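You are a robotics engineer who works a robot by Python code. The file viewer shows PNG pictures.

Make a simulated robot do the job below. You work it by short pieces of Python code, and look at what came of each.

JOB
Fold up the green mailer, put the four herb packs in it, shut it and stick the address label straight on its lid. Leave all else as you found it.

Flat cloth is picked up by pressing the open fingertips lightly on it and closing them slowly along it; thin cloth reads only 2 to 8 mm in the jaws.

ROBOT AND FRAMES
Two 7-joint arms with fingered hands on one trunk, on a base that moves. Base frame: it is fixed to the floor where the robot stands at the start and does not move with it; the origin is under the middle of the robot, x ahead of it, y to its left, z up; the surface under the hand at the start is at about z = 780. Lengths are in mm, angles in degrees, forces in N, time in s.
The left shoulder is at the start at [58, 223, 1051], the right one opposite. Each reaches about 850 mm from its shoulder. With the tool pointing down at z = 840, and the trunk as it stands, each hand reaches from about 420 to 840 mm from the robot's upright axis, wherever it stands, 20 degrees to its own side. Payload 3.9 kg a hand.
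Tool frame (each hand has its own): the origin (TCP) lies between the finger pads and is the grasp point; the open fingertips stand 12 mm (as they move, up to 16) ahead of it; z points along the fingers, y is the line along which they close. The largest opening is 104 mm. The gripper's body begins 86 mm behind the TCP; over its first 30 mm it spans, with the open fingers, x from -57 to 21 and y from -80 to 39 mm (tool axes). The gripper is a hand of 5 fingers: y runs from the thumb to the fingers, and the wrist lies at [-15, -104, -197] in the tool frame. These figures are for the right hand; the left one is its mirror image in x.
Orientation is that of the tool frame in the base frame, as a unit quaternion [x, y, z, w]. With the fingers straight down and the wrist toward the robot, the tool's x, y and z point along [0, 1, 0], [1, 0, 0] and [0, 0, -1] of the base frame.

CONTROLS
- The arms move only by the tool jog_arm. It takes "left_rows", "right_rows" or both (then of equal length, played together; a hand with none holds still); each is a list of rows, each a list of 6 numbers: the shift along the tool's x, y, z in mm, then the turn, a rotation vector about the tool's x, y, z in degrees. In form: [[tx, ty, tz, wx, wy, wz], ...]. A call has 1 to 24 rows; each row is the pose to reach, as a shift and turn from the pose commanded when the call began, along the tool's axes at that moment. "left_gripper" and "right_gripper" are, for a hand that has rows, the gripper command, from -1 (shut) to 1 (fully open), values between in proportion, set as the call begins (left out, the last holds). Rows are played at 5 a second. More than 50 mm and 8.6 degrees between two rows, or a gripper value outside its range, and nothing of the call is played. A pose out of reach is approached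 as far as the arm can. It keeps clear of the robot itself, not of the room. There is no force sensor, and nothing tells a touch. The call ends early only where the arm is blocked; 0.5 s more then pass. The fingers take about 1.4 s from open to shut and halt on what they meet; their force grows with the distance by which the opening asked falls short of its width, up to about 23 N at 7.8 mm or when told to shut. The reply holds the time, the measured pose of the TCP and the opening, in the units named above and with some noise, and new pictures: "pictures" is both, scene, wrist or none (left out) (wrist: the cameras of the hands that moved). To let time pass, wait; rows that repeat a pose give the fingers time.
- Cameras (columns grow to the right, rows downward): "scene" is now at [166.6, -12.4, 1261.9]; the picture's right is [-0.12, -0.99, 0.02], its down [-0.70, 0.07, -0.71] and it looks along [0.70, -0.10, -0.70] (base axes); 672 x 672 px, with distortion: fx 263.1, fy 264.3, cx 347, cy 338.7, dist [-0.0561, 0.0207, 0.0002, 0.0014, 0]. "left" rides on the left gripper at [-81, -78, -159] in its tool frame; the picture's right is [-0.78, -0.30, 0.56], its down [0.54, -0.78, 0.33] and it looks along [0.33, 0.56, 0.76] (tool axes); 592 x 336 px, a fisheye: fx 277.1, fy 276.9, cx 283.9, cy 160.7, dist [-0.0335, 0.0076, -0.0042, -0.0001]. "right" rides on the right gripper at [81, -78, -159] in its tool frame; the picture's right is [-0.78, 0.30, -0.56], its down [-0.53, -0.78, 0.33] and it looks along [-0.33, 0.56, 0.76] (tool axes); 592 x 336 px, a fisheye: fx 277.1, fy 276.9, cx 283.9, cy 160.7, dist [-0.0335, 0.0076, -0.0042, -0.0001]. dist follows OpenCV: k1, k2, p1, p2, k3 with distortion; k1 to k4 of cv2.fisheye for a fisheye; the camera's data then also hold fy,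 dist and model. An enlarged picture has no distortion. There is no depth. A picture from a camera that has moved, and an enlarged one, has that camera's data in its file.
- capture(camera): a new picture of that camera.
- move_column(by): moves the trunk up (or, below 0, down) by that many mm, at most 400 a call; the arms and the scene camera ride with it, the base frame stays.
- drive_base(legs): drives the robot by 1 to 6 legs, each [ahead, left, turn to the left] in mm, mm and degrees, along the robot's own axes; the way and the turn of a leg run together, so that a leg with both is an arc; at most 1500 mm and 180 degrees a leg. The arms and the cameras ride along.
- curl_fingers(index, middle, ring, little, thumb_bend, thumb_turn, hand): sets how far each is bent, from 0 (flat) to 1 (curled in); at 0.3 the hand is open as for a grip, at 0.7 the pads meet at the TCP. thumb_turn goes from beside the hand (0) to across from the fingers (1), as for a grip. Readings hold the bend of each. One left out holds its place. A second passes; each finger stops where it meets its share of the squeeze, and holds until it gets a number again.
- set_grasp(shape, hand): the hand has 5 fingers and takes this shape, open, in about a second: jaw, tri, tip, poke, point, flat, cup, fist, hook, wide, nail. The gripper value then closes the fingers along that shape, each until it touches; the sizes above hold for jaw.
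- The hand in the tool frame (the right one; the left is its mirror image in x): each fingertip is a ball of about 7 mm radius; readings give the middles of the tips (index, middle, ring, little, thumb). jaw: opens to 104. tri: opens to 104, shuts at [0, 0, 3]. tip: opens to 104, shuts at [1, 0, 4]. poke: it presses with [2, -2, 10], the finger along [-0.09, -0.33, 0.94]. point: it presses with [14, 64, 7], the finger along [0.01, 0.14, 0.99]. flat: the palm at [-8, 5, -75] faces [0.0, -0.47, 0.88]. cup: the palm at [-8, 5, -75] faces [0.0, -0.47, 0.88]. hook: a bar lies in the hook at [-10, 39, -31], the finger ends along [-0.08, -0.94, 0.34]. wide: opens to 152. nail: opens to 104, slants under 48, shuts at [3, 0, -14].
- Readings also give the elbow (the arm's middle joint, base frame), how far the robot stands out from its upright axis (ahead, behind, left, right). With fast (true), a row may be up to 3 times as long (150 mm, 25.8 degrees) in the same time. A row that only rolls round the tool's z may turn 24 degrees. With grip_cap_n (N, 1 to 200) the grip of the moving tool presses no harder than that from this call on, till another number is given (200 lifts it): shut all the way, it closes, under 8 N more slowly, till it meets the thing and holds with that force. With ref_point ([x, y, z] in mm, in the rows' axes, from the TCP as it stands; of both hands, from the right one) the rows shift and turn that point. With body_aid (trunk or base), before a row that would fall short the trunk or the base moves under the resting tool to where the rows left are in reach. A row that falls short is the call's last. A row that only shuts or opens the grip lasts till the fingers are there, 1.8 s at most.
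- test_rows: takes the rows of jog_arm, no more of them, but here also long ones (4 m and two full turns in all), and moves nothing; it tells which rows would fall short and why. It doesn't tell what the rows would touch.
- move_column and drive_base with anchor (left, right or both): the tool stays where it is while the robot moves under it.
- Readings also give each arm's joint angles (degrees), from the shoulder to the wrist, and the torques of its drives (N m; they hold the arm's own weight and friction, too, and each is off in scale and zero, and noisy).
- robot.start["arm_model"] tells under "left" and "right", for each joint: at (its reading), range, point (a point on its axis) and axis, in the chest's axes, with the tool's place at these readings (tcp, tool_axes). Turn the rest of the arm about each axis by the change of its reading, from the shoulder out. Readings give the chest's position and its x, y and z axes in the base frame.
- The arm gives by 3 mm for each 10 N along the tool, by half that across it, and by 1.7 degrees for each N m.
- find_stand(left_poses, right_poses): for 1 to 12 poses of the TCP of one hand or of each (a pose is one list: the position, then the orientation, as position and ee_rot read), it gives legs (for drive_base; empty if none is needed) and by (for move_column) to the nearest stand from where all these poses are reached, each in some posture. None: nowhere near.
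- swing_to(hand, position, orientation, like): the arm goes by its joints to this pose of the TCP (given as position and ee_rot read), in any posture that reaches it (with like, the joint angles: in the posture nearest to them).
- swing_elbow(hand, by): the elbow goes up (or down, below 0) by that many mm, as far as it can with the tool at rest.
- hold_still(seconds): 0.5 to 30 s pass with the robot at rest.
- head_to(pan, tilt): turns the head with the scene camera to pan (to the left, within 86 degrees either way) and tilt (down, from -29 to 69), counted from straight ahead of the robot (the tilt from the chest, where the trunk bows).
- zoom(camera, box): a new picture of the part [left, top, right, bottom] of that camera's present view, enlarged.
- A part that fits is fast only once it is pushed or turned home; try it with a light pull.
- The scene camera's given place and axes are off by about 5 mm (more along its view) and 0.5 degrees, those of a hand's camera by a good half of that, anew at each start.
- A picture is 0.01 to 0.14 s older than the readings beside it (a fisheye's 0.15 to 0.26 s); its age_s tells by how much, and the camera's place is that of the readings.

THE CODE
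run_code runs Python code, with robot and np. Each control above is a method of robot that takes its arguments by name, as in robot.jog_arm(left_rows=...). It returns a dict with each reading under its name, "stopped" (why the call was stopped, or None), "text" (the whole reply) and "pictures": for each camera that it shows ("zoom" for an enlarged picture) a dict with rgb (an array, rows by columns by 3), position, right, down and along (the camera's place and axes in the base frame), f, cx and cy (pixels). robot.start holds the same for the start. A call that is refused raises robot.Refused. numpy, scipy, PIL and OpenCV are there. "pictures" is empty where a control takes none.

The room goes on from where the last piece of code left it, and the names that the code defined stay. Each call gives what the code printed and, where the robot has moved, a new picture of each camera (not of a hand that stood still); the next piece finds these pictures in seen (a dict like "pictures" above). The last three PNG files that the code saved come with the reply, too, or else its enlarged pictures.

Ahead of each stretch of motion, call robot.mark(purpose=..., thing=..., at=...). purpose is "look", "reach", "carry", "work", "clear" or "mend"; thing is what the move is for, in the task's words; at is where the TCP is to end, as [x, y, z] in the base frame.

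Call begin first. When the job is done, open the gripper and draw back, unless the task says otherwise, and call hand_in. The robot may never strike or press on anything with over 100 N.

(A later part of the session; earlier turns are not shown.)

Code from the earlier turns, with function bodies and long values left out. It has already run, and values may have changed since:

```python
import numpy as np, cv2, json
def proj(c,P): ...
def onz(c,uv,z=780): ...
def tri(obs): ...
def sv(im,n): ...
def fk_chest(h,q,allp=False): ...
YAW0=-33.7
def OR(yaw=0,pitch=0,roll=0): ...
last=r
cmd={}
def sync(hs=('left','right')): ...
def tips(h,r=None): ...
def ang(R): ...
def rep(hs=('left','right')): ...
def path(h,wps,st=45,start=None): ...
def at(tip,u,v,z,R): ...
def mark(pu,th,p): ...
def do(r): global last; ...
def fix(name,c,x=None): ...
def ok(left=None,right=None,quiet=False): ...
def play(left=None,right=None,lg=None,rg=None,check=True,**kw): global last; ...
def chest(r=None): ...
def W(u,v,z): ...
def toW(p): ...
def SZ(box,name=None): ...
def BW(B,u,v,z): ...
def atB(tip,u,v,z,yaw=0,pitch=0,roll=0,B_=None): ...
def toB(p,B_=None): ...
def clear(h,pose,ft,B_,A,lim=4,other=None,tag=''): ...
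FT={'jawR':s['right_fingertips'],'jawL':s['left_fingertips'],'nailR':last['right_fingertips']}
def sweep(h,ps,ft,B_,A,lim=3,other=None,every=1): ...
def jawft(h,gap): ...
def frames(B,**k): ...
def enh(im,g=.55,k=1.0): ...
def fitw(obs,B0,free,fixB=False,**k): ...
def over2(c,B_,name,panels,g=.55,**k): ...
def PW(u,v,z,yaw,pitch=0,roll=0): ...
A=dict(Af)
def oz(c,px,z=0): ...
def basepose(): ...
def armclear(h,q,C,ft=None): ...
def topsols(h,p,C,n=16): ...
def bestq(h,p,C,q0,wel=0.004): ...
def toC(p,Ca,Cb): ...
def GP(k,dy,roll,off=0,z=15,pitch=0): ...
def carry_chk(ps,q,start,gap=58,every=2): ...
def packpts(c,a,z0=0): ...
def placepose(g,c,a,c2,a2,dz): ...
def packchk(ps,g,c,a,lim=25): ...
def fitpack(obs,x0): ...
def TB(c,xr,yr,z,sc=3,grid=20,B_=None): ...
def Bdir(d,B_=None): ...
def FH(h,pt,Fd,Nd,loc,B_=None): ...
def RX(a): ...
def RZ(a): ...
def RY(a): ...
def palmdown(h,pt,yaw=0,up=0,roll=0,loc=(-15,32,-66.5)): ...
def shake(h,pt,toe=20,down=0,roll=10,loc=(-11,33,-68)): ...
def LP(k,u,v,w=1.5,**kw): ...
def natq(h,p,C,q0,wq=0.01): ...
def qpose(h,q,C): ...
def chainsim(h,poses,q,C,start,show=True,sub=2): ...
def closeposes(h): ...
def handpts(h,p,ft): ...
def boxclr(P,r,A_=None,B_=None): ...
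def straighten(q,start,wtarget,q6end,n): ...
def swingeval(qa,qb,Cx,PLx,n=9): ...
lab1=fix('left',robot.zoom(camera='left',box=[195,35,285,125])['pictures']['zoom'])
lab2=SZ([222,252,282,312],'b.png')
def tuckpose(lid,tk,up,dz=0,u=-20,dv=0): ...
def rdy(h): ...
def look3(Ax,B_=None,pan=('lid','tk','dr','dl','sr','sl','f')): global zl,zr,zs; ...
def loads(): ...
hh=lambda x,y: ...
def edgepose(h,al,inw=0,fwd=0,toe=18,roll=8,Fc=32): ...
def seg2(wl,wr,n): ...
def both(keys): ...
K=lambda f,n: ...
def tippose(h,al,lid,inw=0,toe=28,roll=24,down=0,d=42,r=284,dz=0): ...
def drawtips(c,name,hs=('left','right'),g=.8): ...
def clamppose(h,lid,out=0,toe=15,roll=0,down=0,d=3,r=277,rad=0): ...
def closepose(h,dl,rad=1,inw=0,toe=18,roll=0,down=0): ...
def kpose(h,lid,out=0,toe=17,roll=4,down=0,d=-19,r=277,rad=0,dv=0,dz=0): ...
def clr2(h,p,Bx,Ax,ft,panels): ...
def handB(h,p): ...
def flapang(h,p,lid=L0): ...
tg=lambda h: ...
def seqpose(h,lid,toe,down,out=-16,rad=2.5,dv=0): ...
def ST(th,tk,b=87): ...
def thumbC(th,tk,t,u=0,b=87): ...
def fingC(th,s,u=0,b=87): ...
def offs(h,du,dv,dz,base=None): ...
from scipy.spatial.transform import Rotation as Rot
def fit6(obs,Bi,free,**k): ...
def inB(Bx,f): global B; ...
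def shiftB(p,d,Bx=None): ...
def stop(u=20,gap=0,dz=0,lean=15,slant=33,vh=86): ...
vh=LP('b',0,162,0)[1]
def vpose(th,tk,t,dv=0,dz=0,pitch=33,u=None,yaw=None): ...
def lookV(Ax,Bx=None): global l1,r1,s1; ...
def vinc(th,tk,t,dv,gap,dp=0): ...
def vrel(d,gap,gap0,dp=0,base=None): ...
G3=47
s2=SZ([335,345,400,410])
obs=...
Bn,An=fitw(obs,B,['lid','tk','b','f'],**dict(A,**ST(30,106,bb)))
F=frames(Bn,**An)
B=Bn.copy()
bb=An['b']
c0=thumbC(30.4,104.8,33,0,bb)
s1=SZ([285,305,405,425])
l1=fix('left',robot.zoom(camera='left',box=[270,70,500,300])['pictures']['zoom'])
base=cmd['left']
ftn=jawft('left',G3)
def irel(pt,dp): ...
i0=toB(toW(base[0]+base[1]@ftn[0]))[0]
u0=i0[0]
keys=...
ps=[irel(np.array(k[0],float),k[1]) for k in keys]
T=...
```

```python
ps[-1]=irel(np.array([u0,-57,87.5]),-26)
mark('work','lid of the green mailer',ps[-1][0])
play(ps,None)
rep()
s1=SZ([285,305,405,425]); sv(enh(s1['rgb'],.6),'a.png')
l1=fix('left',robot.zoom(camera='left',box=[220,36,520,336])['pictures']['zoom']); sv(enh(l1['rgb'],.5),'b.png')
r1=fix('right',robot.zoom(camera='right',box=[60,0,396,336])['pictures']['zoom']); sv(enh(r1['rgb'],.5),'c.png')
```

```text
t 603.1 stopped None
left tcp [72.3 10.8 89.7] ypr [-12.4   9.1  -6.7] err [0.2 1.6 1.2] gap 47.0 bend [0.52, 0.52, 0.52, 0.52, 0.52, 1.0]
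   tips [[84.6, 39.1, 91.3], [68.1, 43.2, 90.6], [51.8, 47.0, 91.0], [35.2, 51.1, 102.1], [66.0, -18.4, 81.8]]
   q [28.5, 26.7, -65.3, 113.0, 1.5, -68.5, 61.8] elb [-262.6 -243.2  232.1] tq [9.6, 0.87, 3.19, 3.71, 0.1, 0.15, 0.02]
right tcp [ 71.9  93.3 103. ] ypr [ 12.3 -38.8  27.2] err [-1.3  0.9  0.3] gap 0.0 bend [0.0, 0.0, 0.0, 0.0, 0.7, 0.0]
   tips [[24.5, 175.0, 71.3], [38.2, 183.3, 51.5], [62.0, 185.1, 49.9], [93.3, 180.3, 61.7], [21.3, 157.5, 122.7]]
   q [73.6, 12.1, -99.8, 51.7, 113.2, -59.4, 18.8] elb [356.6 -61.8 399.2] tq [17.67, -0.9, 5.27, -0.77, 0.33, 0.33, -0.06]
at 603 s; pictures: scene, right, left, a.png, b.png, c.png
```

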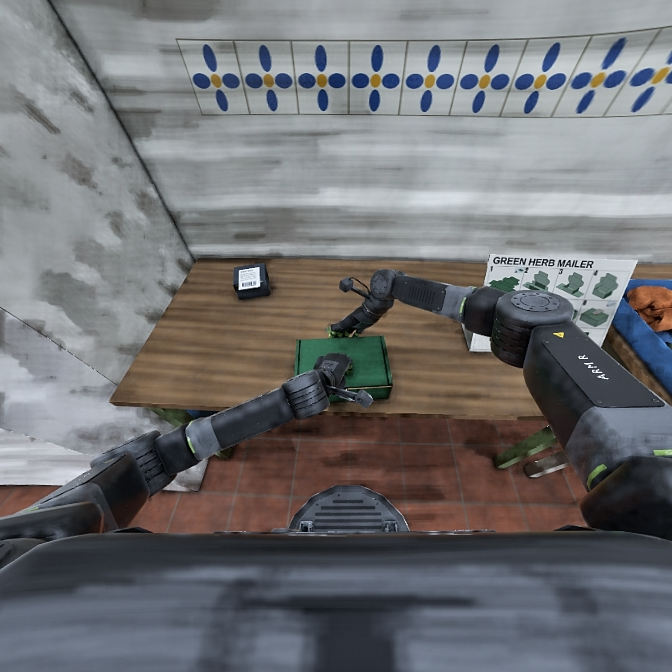

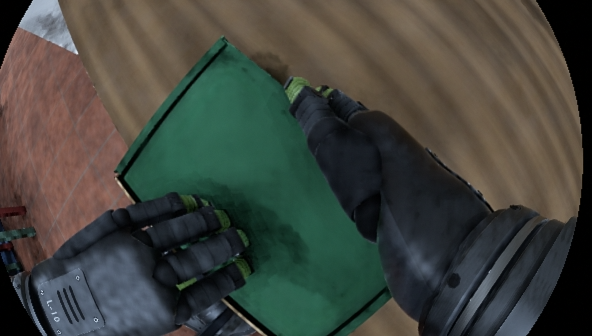

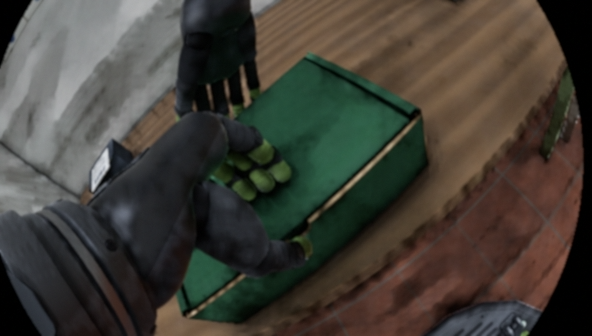

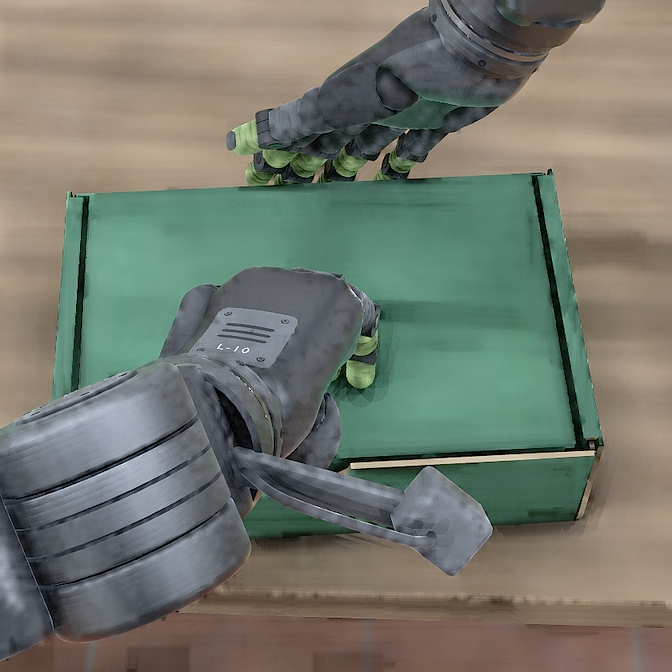

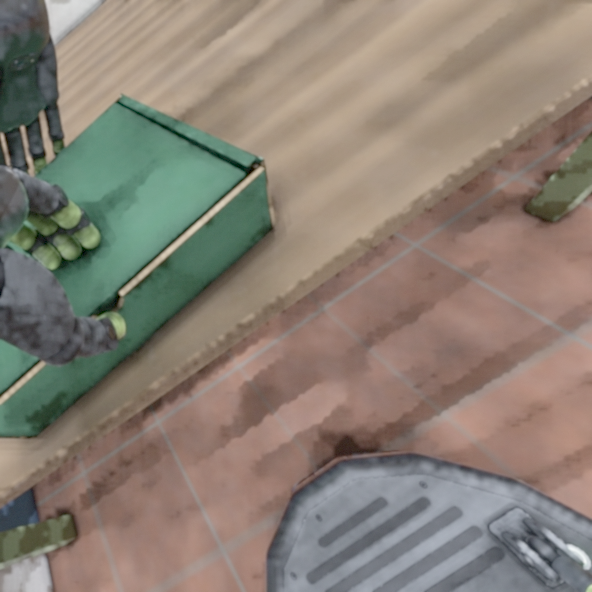

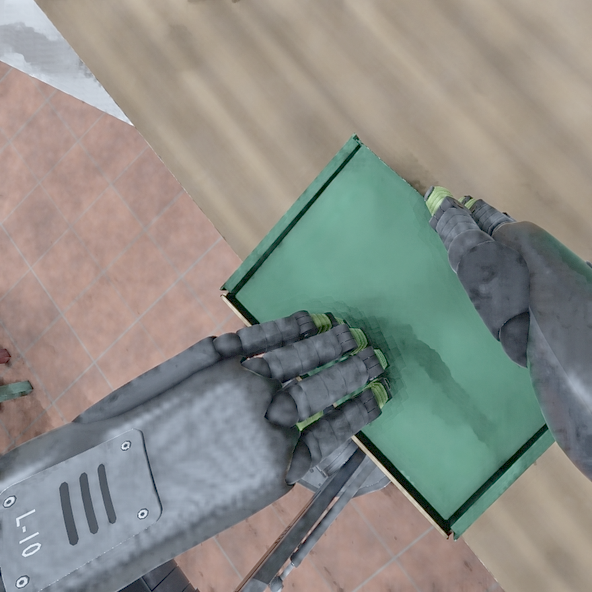

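```python
obs=[(s1,'f',126,-81.5,0,(577,520)),(s1,'f',126,-162.5,1.5,(594,453)),(s1,'f',12,-162.5,1.5,(350,466)),
(s1,'lid',116,323,0,(575,447)),(s1,'lid',116,162,0,(531,175)),(s1,'lid',-116,162,0,(90,193)),
(r1,'lid',-116,323,0,(236,294)),(r1,'lid',116,323,0,(445,520)),(r1,'lid',-116,162,0,(363,144)),(r1,'f',-126,-162.5,1.5,(223,295)),(r1,'f',126,-162.5,1.5,(449,536)),
(l1,'f',126,-81.5,0,(271,230)),(l1,'f',126,-162.5,1.5,(262,169)),(l1,'f',12,-162.5,1.5,(120,292)),(l1,'lid',116,323,0,(248,173))]
Bn,An=fitw(obs,B,['lid','b','f'],**dict(A,**ST(0,90,bb)))
print('theta',180-An['b']-An['lid'],LP('lid',0,323,0,**An).round(1),LP('lid',0,162,0,**An).round(1))
over2(s1,Bn,'a.png',('lid','f'),**An)
d1n=SZ([225,255,280,310]); sv(enh(d1n['rgb'],.8),'b.png')
```

```text
B [62.7 78.4  4.9] {'lid': 90.4, 'b': 90.8, 'f': 86.8} res mm [1.8 0.8 1.2 1.4 1.3 2.4 4.3 4.2 3.9 1.5 3.5 2.  4.3 2.2 4.1]
theta -1.2000000000000028 [  0.  -80.6  80.1] [ 0.  80.3 83.5]
at 603 s; pictures: a.png, b.png
```

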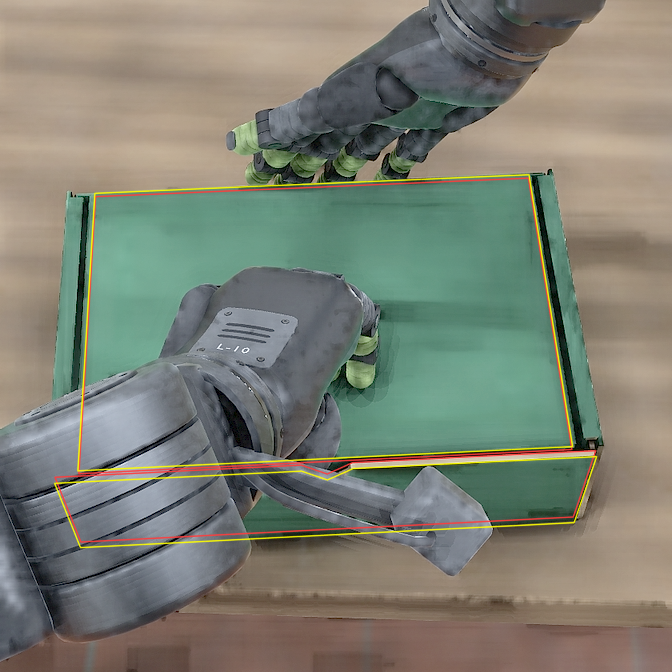

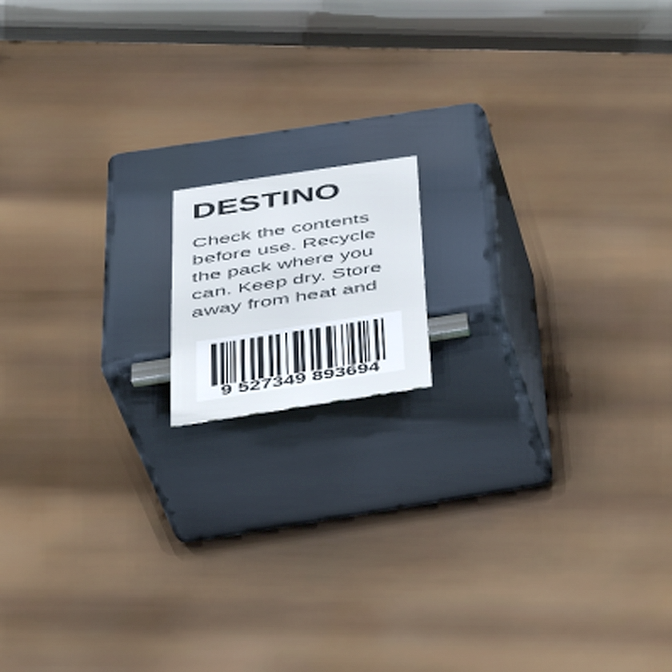

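```python
B=Bn.copy(); A.update(An); A['tk']=88
cr=robot.capture(camera='right')['pictures']['right']; cl=robot.capture(camera='left')['pictures']['left']
for nm,c in (('r',cr),('l',cl)):
    print(nm,toW(np.array(c['position'])).round())
P,res=tri([(lab1,(254,132)),(lab2,(418,178))]); print(toW(P),res)
for a,b in [((135,265),(196,211)),((209,413),(193,425)),((346,265),(432,389))]:
    P,res=tri([(lab1,a),(lab2,b)]); print(toW(P).round(1),np.round(res,1))
rz=fix('right',robot.zoom(camera='right',box=[95,0,205,110])['pictures']['zoom']); sv(enh(rz['rgb'],.7),'a.png')
lz=fix('left',robot.zoom(camera='left',box=[70,125,160,215])['pictures']['zoom']); sv(enh(lz['rgb'],.7),'b.png')
sv(enh(lab1['rgb'],.7),'c.png')
```

```text
r [ 71. 132. 294.]
l [ 112. -105.  243.]
[-277.4  503.4   71.1] [np.float64(0.11196899200924725), np.float64(0.11196899200921946)]
[-348.4  479.    73.9] [0.2 0.2]
[-321.7  374.6   68.8] [0.5 0.5]
[-247.   394.5   69.2] [0. 0.]
at 603 s; pictures: a.png, b.png, c.png
```

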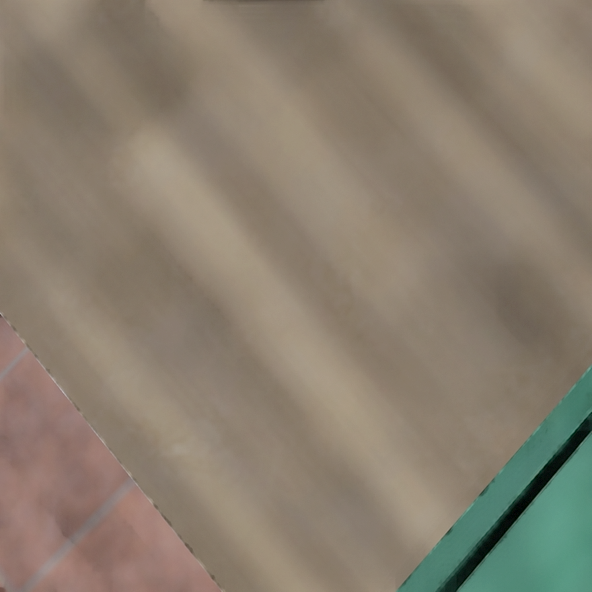

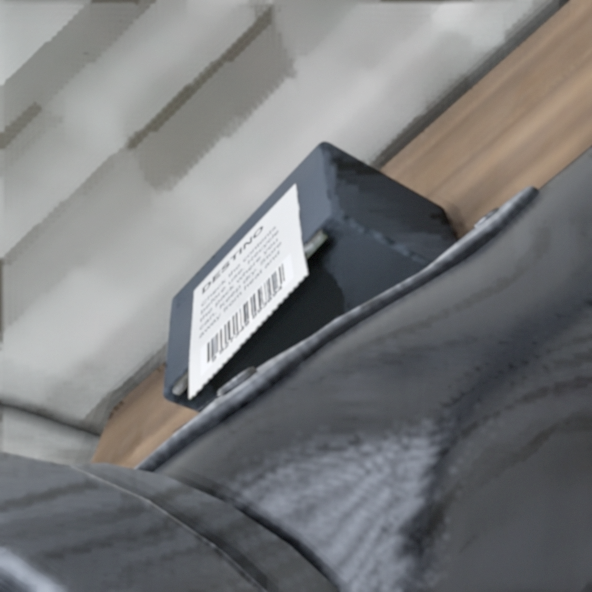

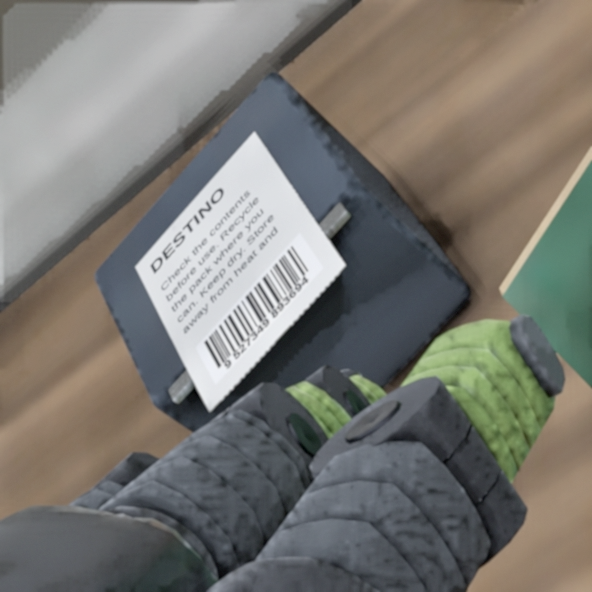

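```python
for nm,c in (('lab1',lab1),('lab2',lab2),('d1n',d1n),('lz',lz)): print(nm,toW(np.array(c['position'])).round())
pts={'FR':[(lab1,(254,132)),(lab2,(418,178)),(d1n,(416,155)),(lz,(296,185))],
'FL':[(lab1,(135,265)),(lab2,(196,211)),(d1n,(173,191)),(lz,(194,292))],
'NL':[(lab1,(209,413)),(lab2,(193,425)),(d1n,(171,426)),(lz,(188,398))],
'NR':[(lab1,(346,265)),(lab2,(432,389)),(d1n,(432,385)),(lz,(309,274))],
'rollR':[(lab1,(344,212)),(d1n,(469,323)),(lz,(323,237))],'rollL':[(lab1,(176,392)),(d1n,(133,375)),(lz,(177,389))],
'topFR':[(lab1,(275,73)),(d1n,(482,103)),(lz,(324,143))],'topFL':[(lab1,(97,277)),(d1n,(110,155)),(lz,(173,297))],
'topNR':[(d1n,(503,305)),(lz,(335,213))],'topNL':[(d1n,(103,366)),(lz,(166,393))],'botNR':[(lab1,(468,296)),(d1n,(552,485))]}
LPt={}
for k,o in pts.items():
    P,res=tri(o); LPt[k]=toW(P); print(k,toW(P).round(1),np.round(res,1))
print('botNL',oz(d1n,(181,543)),'botNR',oz(d1n,(552,485)))
w=np.linalg.norm(LPt['NR']-LPt['NL']),np.linalg.norm(LPt['FR']-LPt['FL']); l=np.linalg.norm(LPt['NR']-LPt['FR']),np.linalg.norm(LPt['NL']-LPt['FL']); print(w,l)
d=(LPt['FR']+LPt['FL']-LPt['NR']-LPt['NL']); print('yaw',np.degrees(np.arctan2(-d[0],d[1]))); d=LPt['NR']-LPt['NL']; print(np.degrees(np.arctan2(d[1],d[0])))
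```

```text
lab1 [-37. -81. 396.]
lab2 [  89. -322.  698.]
d1n [  90. -321.  698.]
lz [ 114. -112.  245.]
FR [-277.4  502.9   71.5] [0.1 0.3 0.7 0.9]
FL [-350.   480.9   72.5] [0.6 0.3 0.6 1.2]
NL [-319.1  370.6   72.3] [0.9 0.4 0.7 0.3]
NR [-246.6  393.5   70.1] [0.2 0.1 0.7 0.7]
rollR [-243.2  422.    69.5] [0.3 2.  1.8]
rollL [-337.5  395.2   70.4] [1.3 0.7 1.1]
topFR [-263.6  532.7   69.5] [0.8 1.5 1.3]
topFL [-376.7  501.4   70.2] [1.7 0.9 1. ]
topNR [-233.3  429.1   71.6] [1.4 1.4]
topNL [-349.   400.8   69.8] [0.3 0.3]
botNR [-235.4  429.2   -2. ] [1.2 1.2]
botNL [[-347.  396.    0.]] botNR [[-233.  427.   -0.]]
(np.float64(76.0670855606674), np.float64(75.84812658265997)) (np.float64(113.66326457185225), np.float64(114.55457865365912))
yaw 15.652854831199303
17.52099570873581
at 603 s; pictures: none, as the robot has not moved
```

```python
print({k:v for k,v in robot.start.items() if 'chest' in k or 'out' in k or 'column' in k or 'trunk' in k})
print({k:v for k,v in last.items() if 'chest' in k or 'out' in k or 'column' in k or 'trunk' in k})
LY=16.4; Lax=np.array([-np.sin(np.radians(LY)),np.cos(np.radians(LY)),0]); Lnear=np.array([-282.9,382.0,71.3])
PIN=np.array([0,-0.5,3.5])
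def pickpose(d=15,dz=0,p=60): return at(PIN,*(Lnear+Lax*d+[0,0,dz]),OR(LY,p,0))
def quat(p): return list(map(float,p[0]))+list(map(float,Rot.from_matrix(p[1]).as_quat()))
place=atB(PIN,0,-40,105,yaw=0,pitch=62)
print(robot.find_stand(left_poses=[quat(pickpose())])['text'])
print(robot.find_stand(left_poses=[quat(pickpose()),quat(place)])['text'])
print(robot.find_stand(left_poses=[quat(place)])['text'])
```

```text
{'trunk travel left (down, up)': [-175.0, 216.0], 'stands out': [655.0, 424.0, 420.0, 589.0], 'chest position': [20.5, -0.8, 1056.1], 'chest axes': [[0.9858, 0.0001, -0.1679], [0.0, 1.0, 0.0008], [0.1679, -0.0008, 0.9858]]}
{"left joints allow a turn about the tool's z of": [60.0, -80.0], 'trunk travel left (down, up)': [-387.0, 4.0], 'stands out': [600.0, 304.0, 426.0, 346.0], 'chest position': [-249.3, -126.5, 1271.9], 'chest axes': [[0.9353, -0.3539, -0.0018], [0.3539, 0.9353, -0.0002], [0.0017, -0.0004, 1.0]]}
legs: []
by: -300.0
legs: []
by: -300.0
legs: []
by: 0.0
at 603 s; pictures: scene
```

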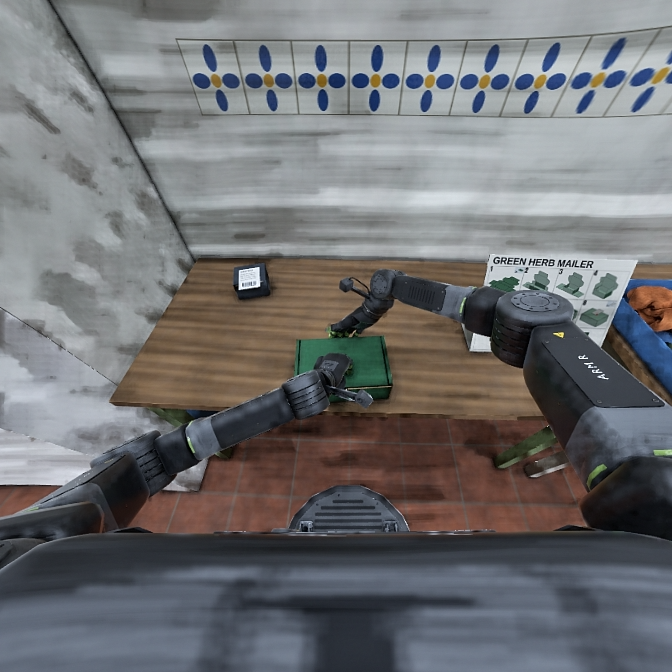

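```python
print(basepose(), toW(chest()[0]))
qL=np.array(last['left_joint angles']);qR=np.array(last['right_joint angles'])
p,R,pts_=fk_chest('left',qL,True); Cn=chest(); print('shoulder',toW(pts_@Cn[1].T+Cn[0])[[1,3,5]].round())
def wristW(h,p): return toW(p[0]+p[1]@np.array([15 if h=='left' else -15,-104,-197.]))
print('wrist pick',wristW('left',pickpose()).round(),'place',wristW('left',place).round())
x,y,h0=last['robot x, y, heading']; Rh=Rot.from_euler('z',h0,degrees=True).as_matrix()
def chestLow(f,u=None,v=None,hd=None):
    # f=0: as now, f=1: as at the start (216 lower)
    loc0=Rh.T@(Cn[0]-[x,y,0]); loc=loc0+(np.array([20.5,-0.8,1056.1])-loc0)*f
    Rb=Rot.from_euler('y',9.67*f,degrees=True).as_matrix()
    if u is None: return np.array([x,y,0])+Rh@loc,Rh@Rb
    R2=Rot.from_euler('z',hd+YAW0,degrees=True).as_matrix(); p=W(u,v,0); return np.array([p[0],p[1],0])+R2@loc,R2@Rb
print(Rh.T@(Cn[0]-[x,y,0]))
lift=(W(*(toW(cmd['left'][0])+[-10,0,70])),cmd['left'][1])
mid=PW(-170,170,170,5,38,0)
for tag,Cx in [('col -216',chestLow(1)),('col -150',chestLow(.7)),('drive',chestLow(0,40,-290,2)),('drive2',chestLow(0,-40,-300,0))]:
    print(tag,'shoulder',toW(pts_@Cx[1].T+Cx[0])[1].round())
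    q=chainsim('left',[lift,mid,pickpose(-60,10),pickpose()],qL,Cx,cmd['left'])
```

```text
(np.float64(96.1268357259677), np.float64(-390.31610847203854), np.float64(1.9856087251240666)) [  96.5 -418.9  492.6]
shoulder [[-129. -388.  493.]
 [-264. -242.  232.]
 [   8. -114.  265.]]
wrist pick [-238.  176.   82.] place [  70. -187.  108.]
[ -28.6    0.6 1271.9]
col -216 shoulder [-129. -340.  271.]
   [ 62.   9. 159.] [75, 20, -51, 137, 42, -115, 71] el [-234.  -53.  149.] mg 0 err 0.0 minq6 68 step 46
   [-170.  170.  170.] [58, 57, -43, 129, 14, -73, 61] el [-400. -196.  154.] mg 0 err 0.0 minq6 73 step 7
   [-265.  322.   83.] [48, 40, -41, 87, -42, -42, 90] el [-335. -175.   75.] mg 15 err 0.0 minq6 42 step 14
   [-286.  394.   73.] [57, 31, -41, 63, -53, -30, 100] el [-294. -122.   88.] mg 54 err 0.0 minq6 30 step 13
col -150 shoulder [-129. -354.  337.]
   [ 62.   9. 159.] [52, 17, -48, 136, 23, -111, 56] el [-220. -122.  123.] mg 4 err 0.0 minq6 68 step 36
   [-170.  170.  170.] [37, 47, -32, 124, 3, -65, 54] el [-367. -232.  147.] mg 4 err 0.0 minq6 65 step 7
   [-265.  322.   83.] [36, 25, -23, 74, -64, -27, 93] el [-264. -196.   84.] mg 20 err 0.0 minq6 27 step 23
   [-286.  394.   73.] [53, 21, -32, 45, -89, -24, 125] el [-244. -123.  135.] mg 43 err 0.0 minq6 24 step 20
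drive shoulder [-185. -288.  493.]
   [ 62.   9. 159.] [24, 18, -70, 131, -8, -93, 62] el [-273. -156.  206.] mg 13 err 0.0 minq6 68 step 18
   [-170.  170.  170.] [21, 48, -58, 121, -32, -64, 83] el [-418. -204.  278.] mg 11 err 0.0 minq6 64 step 5
   [-265.  322.   83.] [30, 28, -60, 62, -76, -55, 130] el [-329. -135.  240.] mg 23 err 0.0 minq6 54 step 16
   [-286.  394.   73.] [43, 15, -66, 27, -85, -49, 152] el [-262.  -65.  265.] mg 20 err 0.0 minq6 49 step 21
drive2 shoulder [-265. -290.  493.]
   [ 62.   9. 159.] [27, 5, -73, 119, -11, -96, 64] el [-274. -137.  202.] mg 19 err 0.0 minq6 68 step 21
   [-170.  170.  170.] [27, 36, -65, 118, -34, -75, 81] el [-443. -159.  251.] mg 19 err 0.0 minq6 75 step 5
   [-265.  322.   83.] [34, 22, -68, 61, -69, -63, 125] el [-371. -111.  240.] mg 26 err 0.0 minq6 63 step 16
   [-286.  394.   73.] [44, 10, -72, 27, -75, -54, 144] el [-302.  -57.  265.] mg 25 err 0.0 minq6 54 step 21
at 603 s; pictures: none, as the robot has not moved
```

```python
sc=robot.capture(camera='scene')['pictures']['scene']
print('blue thing',toW(onz(sc,[(190,412),(222,412),(215,438),(200,430)],0)).round(), 'z=200',toW(onz(sc,[(222,412),(215,438)],200)).round())
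tgt=np.array([36.,-255.]); dW=np.r_[tgt-np.array(basepose()[:2]),0]
def shW(p,d): return (W(*(toW(p[0])+d)),p[1])
pre_pick=pickpose(-62,14,57)
preL=shW(pre_pick,-dW+[0,0,18])
Lw=[shW(cmd['left'],[-3,0,28])+(14,),PW(-20,60,165,-6,24,0),PW(-130,130,150,8,45,0),preL]
press=lambda dz=0,du=0,dv=0,yaw=72,up=-38: palmdown('right',(du,40+dv,83+dz),yaw,up,0,loc=(-11,74,-73.5))
parkR=press(75,165,0,yaw=55,up=-42)
Rw=[shW(cmd['right'],[10,14,35])+(20,),stop(u=90,gap=20,dz=105,slant=35,lean=28,vh=vh),parkR]
C=chest()
chainsim('left',[w[:2] for w in Lw],qL,C,cmd['left']); qq=chainsim('right',[w[:2] for w in Rw]+[press(20),press()],qR,C,cmd['right'])
pl=path('left',Lw); pr=path('right',Rw); print(len(pl),len(pr),ok(pl,pr))
Ac=dict(A,lid=90,tk=88)
sweep('left',pl[1:],jawft('left',47),B,Ac,lim=15); print('R'); sweep('right',pr[1:],FT['flatR'],B,Ac,lim=15)
clear('right',press(),FT['flatR'],B,Ac,lim=10,other=('left',place,jawft('left',0)),tag='press')
clear('left',place,jawft('left',0),B,Ac,lim=25,tag='place')
```

```text
blue thing [[-863.  241. -779.]
 [-669.  251. -779.]
 [-660.   99. -779.]
 [-762.  139. -779.]] z=200 [[-566.  173. -579.]
 [-558.   42. -579.]]
   [ 69.   9. 117.] [30, 27, -64, 117, 5, -73, 61] el [-268. -234.  239.] mg 27 err 0.0 minq6 68 step 4
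   [-20.  60. 165.] [29, 38, -60, 122, -9, -69, 64] el [-319. -253.  262.] mg 22 err 0.0 minq6 69 step 5
   [-130.  130.  150.] [20, 40, -53, 106, -43, -56, 90] el [-331. -293.  253.] mg 22 err 0.0 minq6 56 step 9
   [-205.  185.  106.] [23, 34, -53, 79, -69, -54, 117] el [-301. -274.  237.] mg 38 err 0.0 minq6 53 step 10
   [ 83. 106. 138.] [77, 13, -99, 52, 115, -63, 18] el [363. -57. 416.] mg 35 err 0.0 minq6 59 step 4
   [161. 110. 185.] [79, 36, -96, 78, 110, -50, 15] el [483. -94. 440.] mg 36 err 0.0 minq6 50 step 11
   [308.  71. 153.] [78, 59, -99, 99, 93, -41, -23] el [ 580. -181.  452.] mg 45 err 0.0 minq6 41 step 7
   [158.  84.  91.] [70, 35, -97, 84, 97, -38, -36] el [ 481. -105.  396.] mg 45 err 0.0 minq6 38 step 6
   [158.  84.  71.] [68, 34, -97, 81, 98, -36, -39] el [ 475. -106.  385.] mg 50 err 0.0 minq6 36 step 3
13 11 True
0 [ 70.   9. 107.] thumbT-f:11 middleT-lid:15
R
press thumbT-OTHER:-6 middleT-lid:-1 thumbD-OTHER:2 middleD-lid:3 ringT-lid:3 indexT-lid:6 ringD-lid:7 middleM-lid:8
place thumbP-lid:-2 thumbD-lid:-2 thumbP-tk:4 thumbD-tk:7 thumbP-f:8 thumbT-lid:9 thenar-f:11 thenar-lid:13 thumbD-f:13
at 603 s; pictures: scene
```

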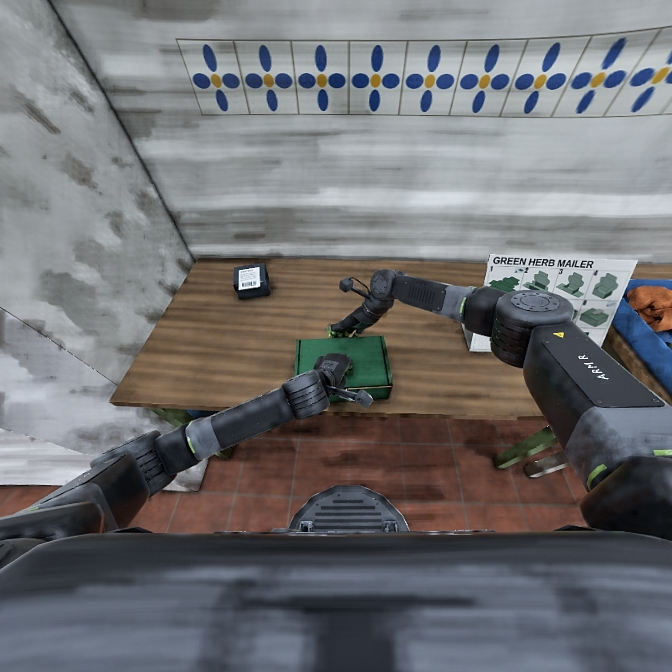

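```python
Cd=chestLow(0,36,-255,2); print('card clearance after drive',armclear('right',chainsim('right',[w[:2] for w in Rw],qR,C,cmd['right'],show=False),Cd,FT['flatR']))
mark('clear','green mailer',pl[-1][0])
play(pl,pr)
rep()
s1=SZ([285,305,405,425]); over2(s1,B,'a.png',('lid','f'),**A)
r1=fix('right',robot.zoom(camera='right',box=[130,0,466,336])['pictures']['zoom']); over2(r1,B,'b.png',('lid','f','sr'),**A)
```

```text
card clearance after drive (np.float64(178.18185729806387), np.float64(178.20749803106634), 'wrist', np.float64(360.40331020470387))
t 607.0 stopped None
left tcp [-204.9  185.9  106.3] ypr [16.1 56.9 -0. ] err [-0.4  1.2  0.7] gap 45.8 bend [0.52, 0.52, 0.52, 0.52, 0.52, 1.0]
   tips [[-204.5, 206.4, 129.3], [-220.9, 202.5, 129.4], [-236.1, 195.0, 132.3], [-248.6, 181.7, 141.3], [-201.7, 172.0, 78.9]]
   q [22.0, 33.4, -51.8, 78.8, -70.0, -53.0, 116.7] elb [-299.1 -276.1  236.9] tq [14.29, 6.27, 4.87, 4.7, -0.47, -0.32, -0.05]
right tcp [306.2  69.1 154.1] ypr [59.8 -4.4 -0.1] err [-2.1 -1.4  1.2] gap 0.0 bend [0.0, 0.0, 0.0, 0.0, 0.7, 0.0]
   tips [[216.1, 108.4, 170.6], [218.5, 133.1, 164.8], [236.3, 147.9, 170.7], [266.6, 154.4, 184.2], [233.7, 63.9, 196.4]]
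   q [79.0, 58.5, -99.5, 99.8, 92.4, -41.3, -21.3] elb [ 580.6 -181.8  454.2] tq [12.6, 0.86, 7.15, -0.24, 0.04, 0.82, 0.13]
at 607 s; pictures: scene, right, left, a.png, b.png
```

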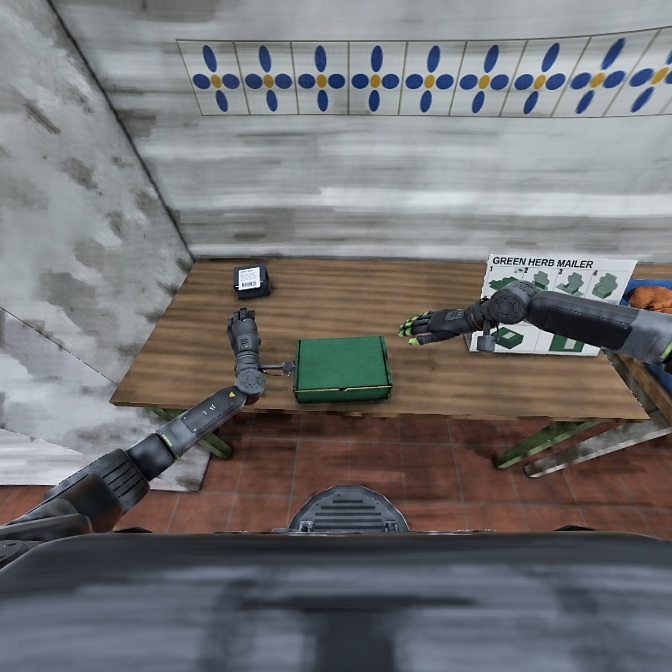

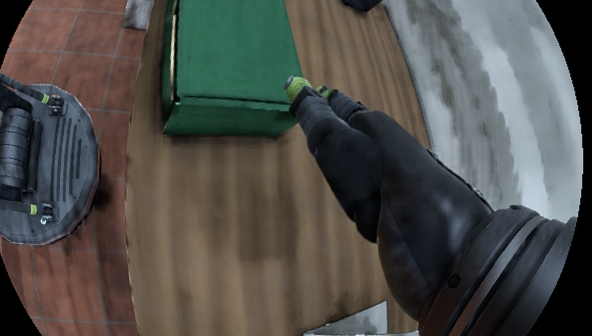

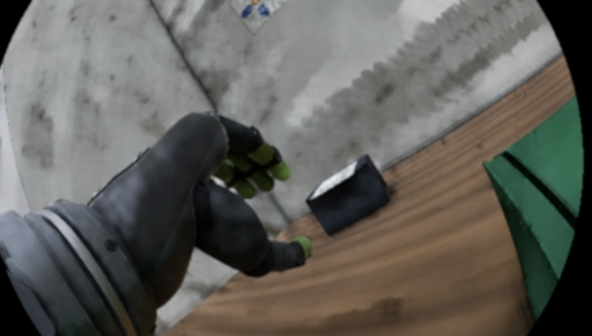

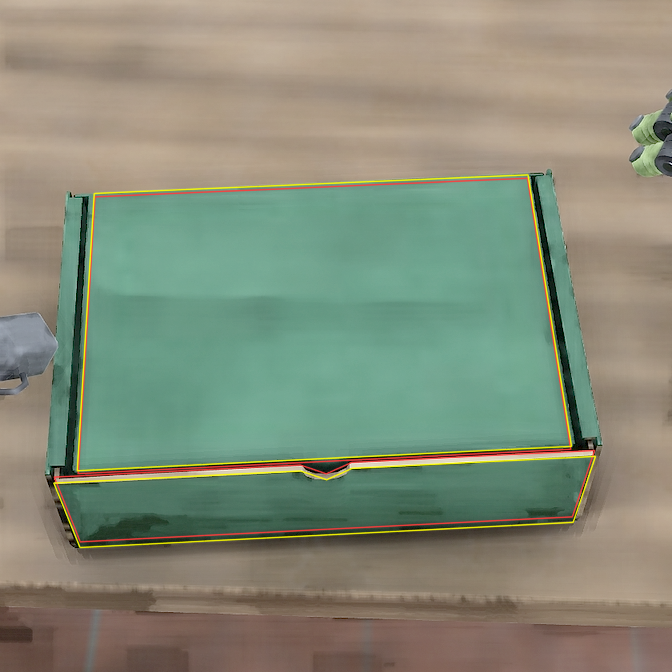

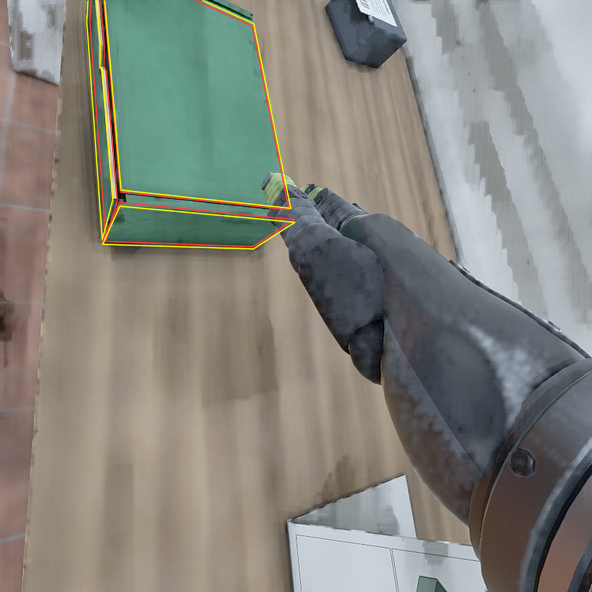

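```python
x,y,h0=last['robot x, y, heading']; home=(x,y,h0)
d=W(*dW)-W(0,0,0); Rh=Rot.from_euler('z',h0,degrees=True).as_matrix(); dl=Rh.T@d; print(dl)
boxpic=SZ([290,320,400,415]); 
mark('reach','address label',shW(cmd['left'],dW)[0])
do(robot.drive_base(legs=[[float(dl[0]),float(dl[1]),0.0]])); sync(); rep(); print(basepose())
```

```text
[137.3  55.4   0. ]
t 608.9 stopped None
left tcp [-264.2  321.8  105. ] ypr [16.2 57.   0. ] err [0. 0. 0.] gap 45.8 bend [0.52, 0.52, 0.52, 0.52, 0.52, 1.0]
   tips [[-263.8, 342.3, 128.0], [-280.2, 338.4, 128.1], [-295.3, 330.9, 131.1], [-307.8, 317.6, 140.1], [-261.0, 307.9, 77.6]]
   q [22.0, 33.3, -51.8, 78.8, -70.3, -53.2, 116.8] elb [-357.9 -141.1  240.1] tq [13.74, 6.76, 4.56, 4.91, -0.51, -0.4, -0.05]
right tcp [246.8 204.4 151.7] ypr [59.7 -4.4 -0.3] err [0. 0. 0.] gap 0.0 bend [0.0, 0.0, 0.0, 0.0, 0.7, 0.0]
   tips [[156.8, 243.9, 168.3], [159.3, 268.5, 162.5], [177.2, 283.3, 168.5], [207.5, 289.7, 182.0], [174.3, 199.2, 194.0]]
   q [78.8, 58.4, -99.5, 99.7, 92.4, -41.0, -21.3] elb [520.1 -46.8 456.1] tq [12.81, 2.24, 7.15, 0.29, 0.07, 0.79, 0.15]
(np.float64(37.332598569173996), np.float64(-254.59117459049003), np.float64(1.8856087251240652))
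at 609 s; pictures: scene, right, left, 1266_zoom.png
```

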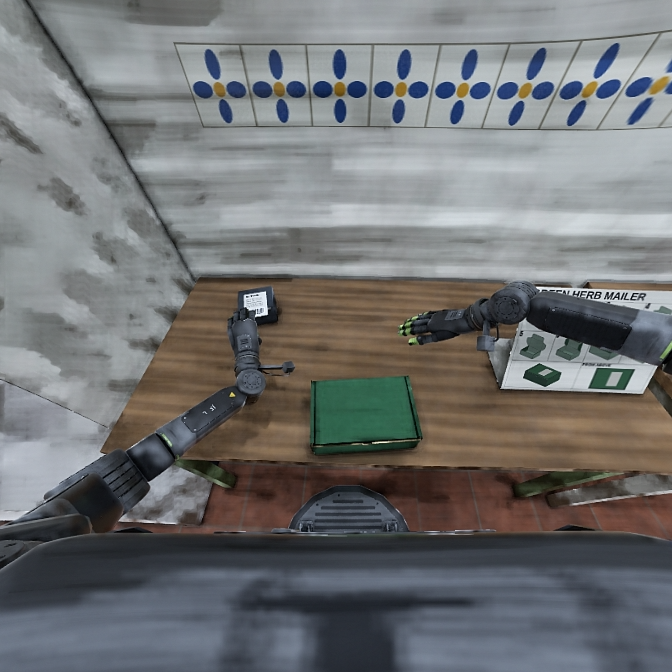

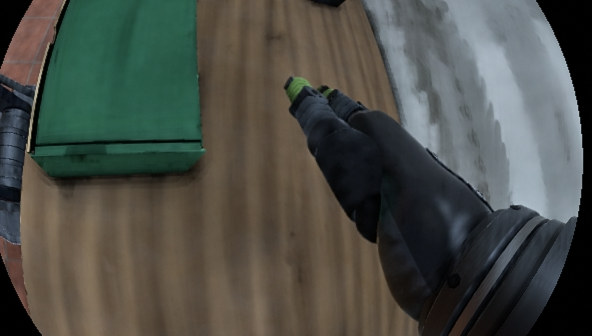

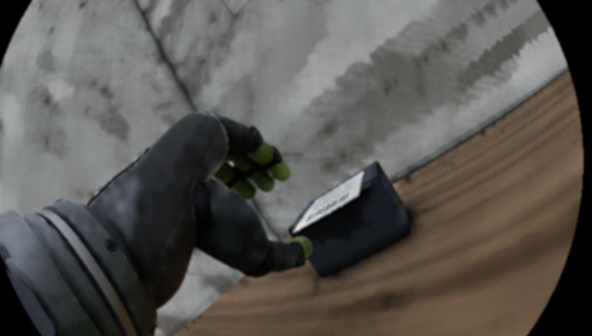

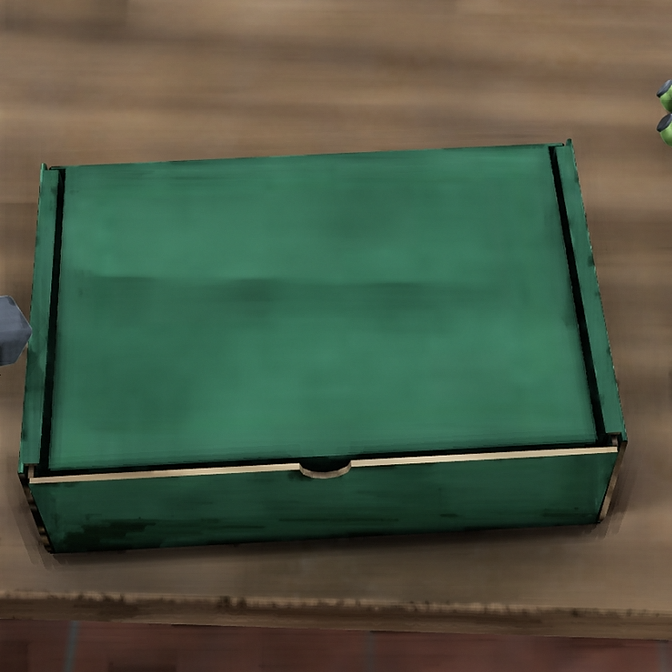

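```python
def ovl(c,name,P=None,g=.6,extra=()):
    im=enh(c['rgb'],g).copy(); P=[LPt[k] for k in ('NL','NR','FR','FL')] if P is None else P
    uv=proj(c,np.array([W(*p) for p in P]))
    for i in range(len(uv)): cv2.line(im,tuple((uv[i]*8).astype(int)),tuple((uv[(i+1)%len(uv)]*8).astype(int)),(255,40,40),1,cv2.LINE_AA,3)
    for p in extra:
        q=proj(c,W(*p)[None])[0]; cv2.circle(im,tuple((q*8).astype(int)),24,(255,255,0),1,cv2.LINE_AA,3)
    sv(im,name)
lz2=fix('left',robot.zoom(camera='left',box=[250,130,420,300])['pictures']['zoom']); ovl(lz2,'a.png',extra=tips('left'))
sz2=SZ([222,275,287,340]); ovl(sz2,'b.png',g=.8,extra=tips('left'))
cz=SZ([500,290,660,400]); sv(enh(cz['rgb'],.9),'c.png')
```

```text
at 609 s; pictures: a.png, b.png, c.png
```

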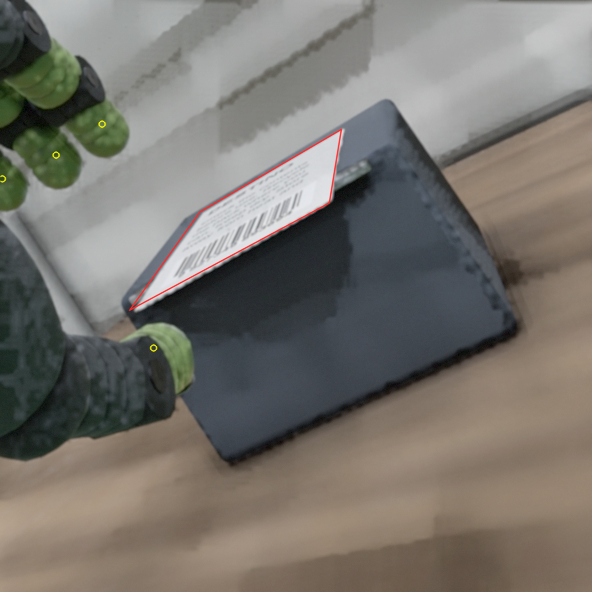

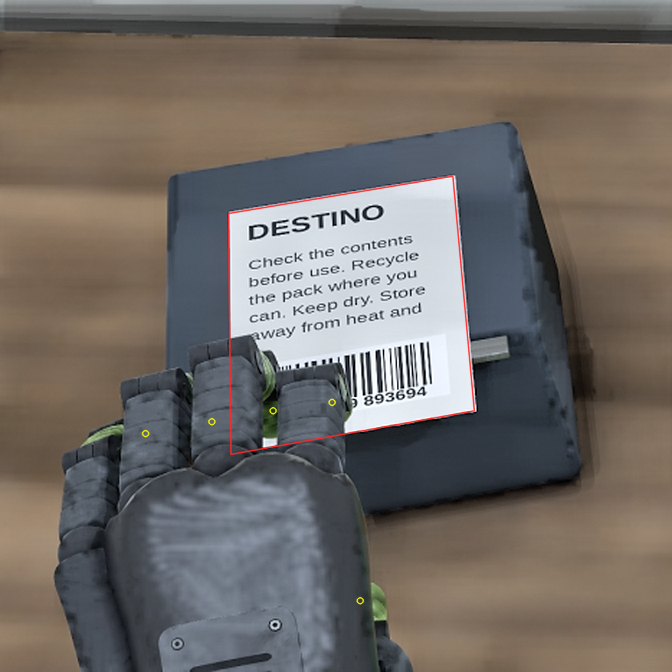

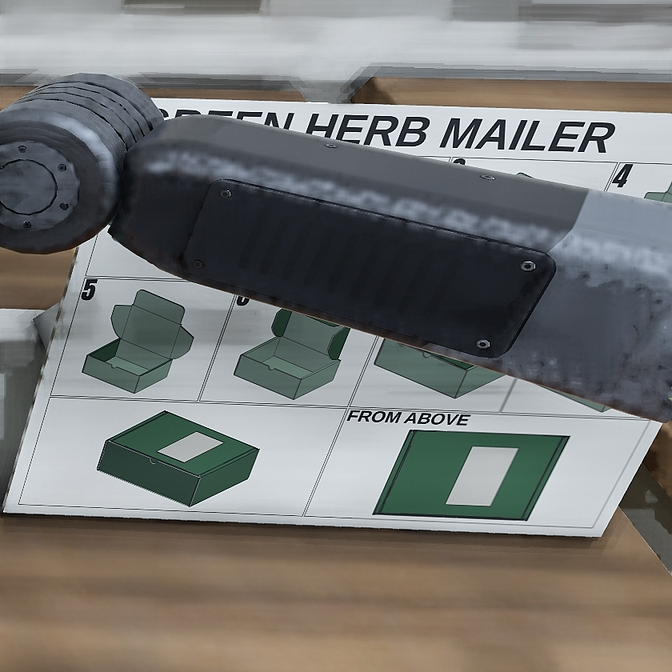

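```python
Lnear=np.array([-282.9,382.0,70.8])
wp=[pickpose(-42,9,59)+(20,),pickpose(-14,2,60)+(20,),pickpose(16,0.5,60)+(12,)]
pl=path('left',wp); print(len(pl))
mark('reach','address label',pl[-1][0])
play(pl,None)
rep()
lz2=fix('left',robot.zoom(camera='left',box=[210,110,380,280])['pictures']['zoom']); ovl(lz2,'a.png',extra=tips('left'))
sz2=SZ([222,275,287,340]); ovl(sz2,'b.png',g=.8,extra=tips('left'))
Lu=np.array([Lax[1],-Lax[0],0])
print([[round((t-Lnear)@Lu,1),round((t-Lnear)@Lax,1),round(t[2]-Lnear[2],1)] for t in tips('left')])
```

```text
7
t 610.7 stopped None
left tcp [-286.4  395.1   75.2] ypr [16.2 60.1 -0.1] err [0.2 0.4 1.7] gap 45.8 bend [0.52, 0.52, 0.52, 0.52, 0.52, 1.0]
   tips [[-285.7, 414.4, 99.3], [-302.2, 410.4, 99.4], [-317.2, 402.7, 102.1], [-329.6, 389.0, 110.5], [-283.6, 382.7, 47.1]]
   q [34.3, 22.5, -56.5, 46.5, -84.7, -49.1, 139.9] elb [-305.8  -74.8  245.9] tq [18.39, 4.98, 3.93, 4.14, -0.23, -0.76, -0.05]
right tcp [247.6 203.4 155.1] ypr [59.7 -4.2 -0.3] err [ 0.7 -1.   3.4] gap 0.0 bend [0.0, 0.0, 0.0, 0.0, 0.7, 0.0]
   tips [[157.6, 242.9, 171.9], [160.1, 267.5, 166.2], [177.9, 282.3, 172.2], [208.3, 288.6, 185.6], [175.1, 198.2, 197.5]]
   q [78.9, 58.6, -99.5, 99.9, 92.2, -41.0, -21.2] elb [522.5 -48.5 454. ] tq [12.77, 2.01, 7.19, 0.48, 0.13, 0.76, 0.1]
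[[np.float64(6.5), np.float64(31.9), np.float64(28.5)], [np.float64(-10.4), np.float64(32.7), np.float64(28.6)], [np.float64(-27.1), np.float64(29.6), np.float64(31.3)], [np.float64(-42.8), np.float64(19.9), np.float64(39.7)], [np.float64(-0.4), np.float64(0.9), np.float64(-23.7)]]
at 611 s; pictures: scene, left, a.png, b.png
```

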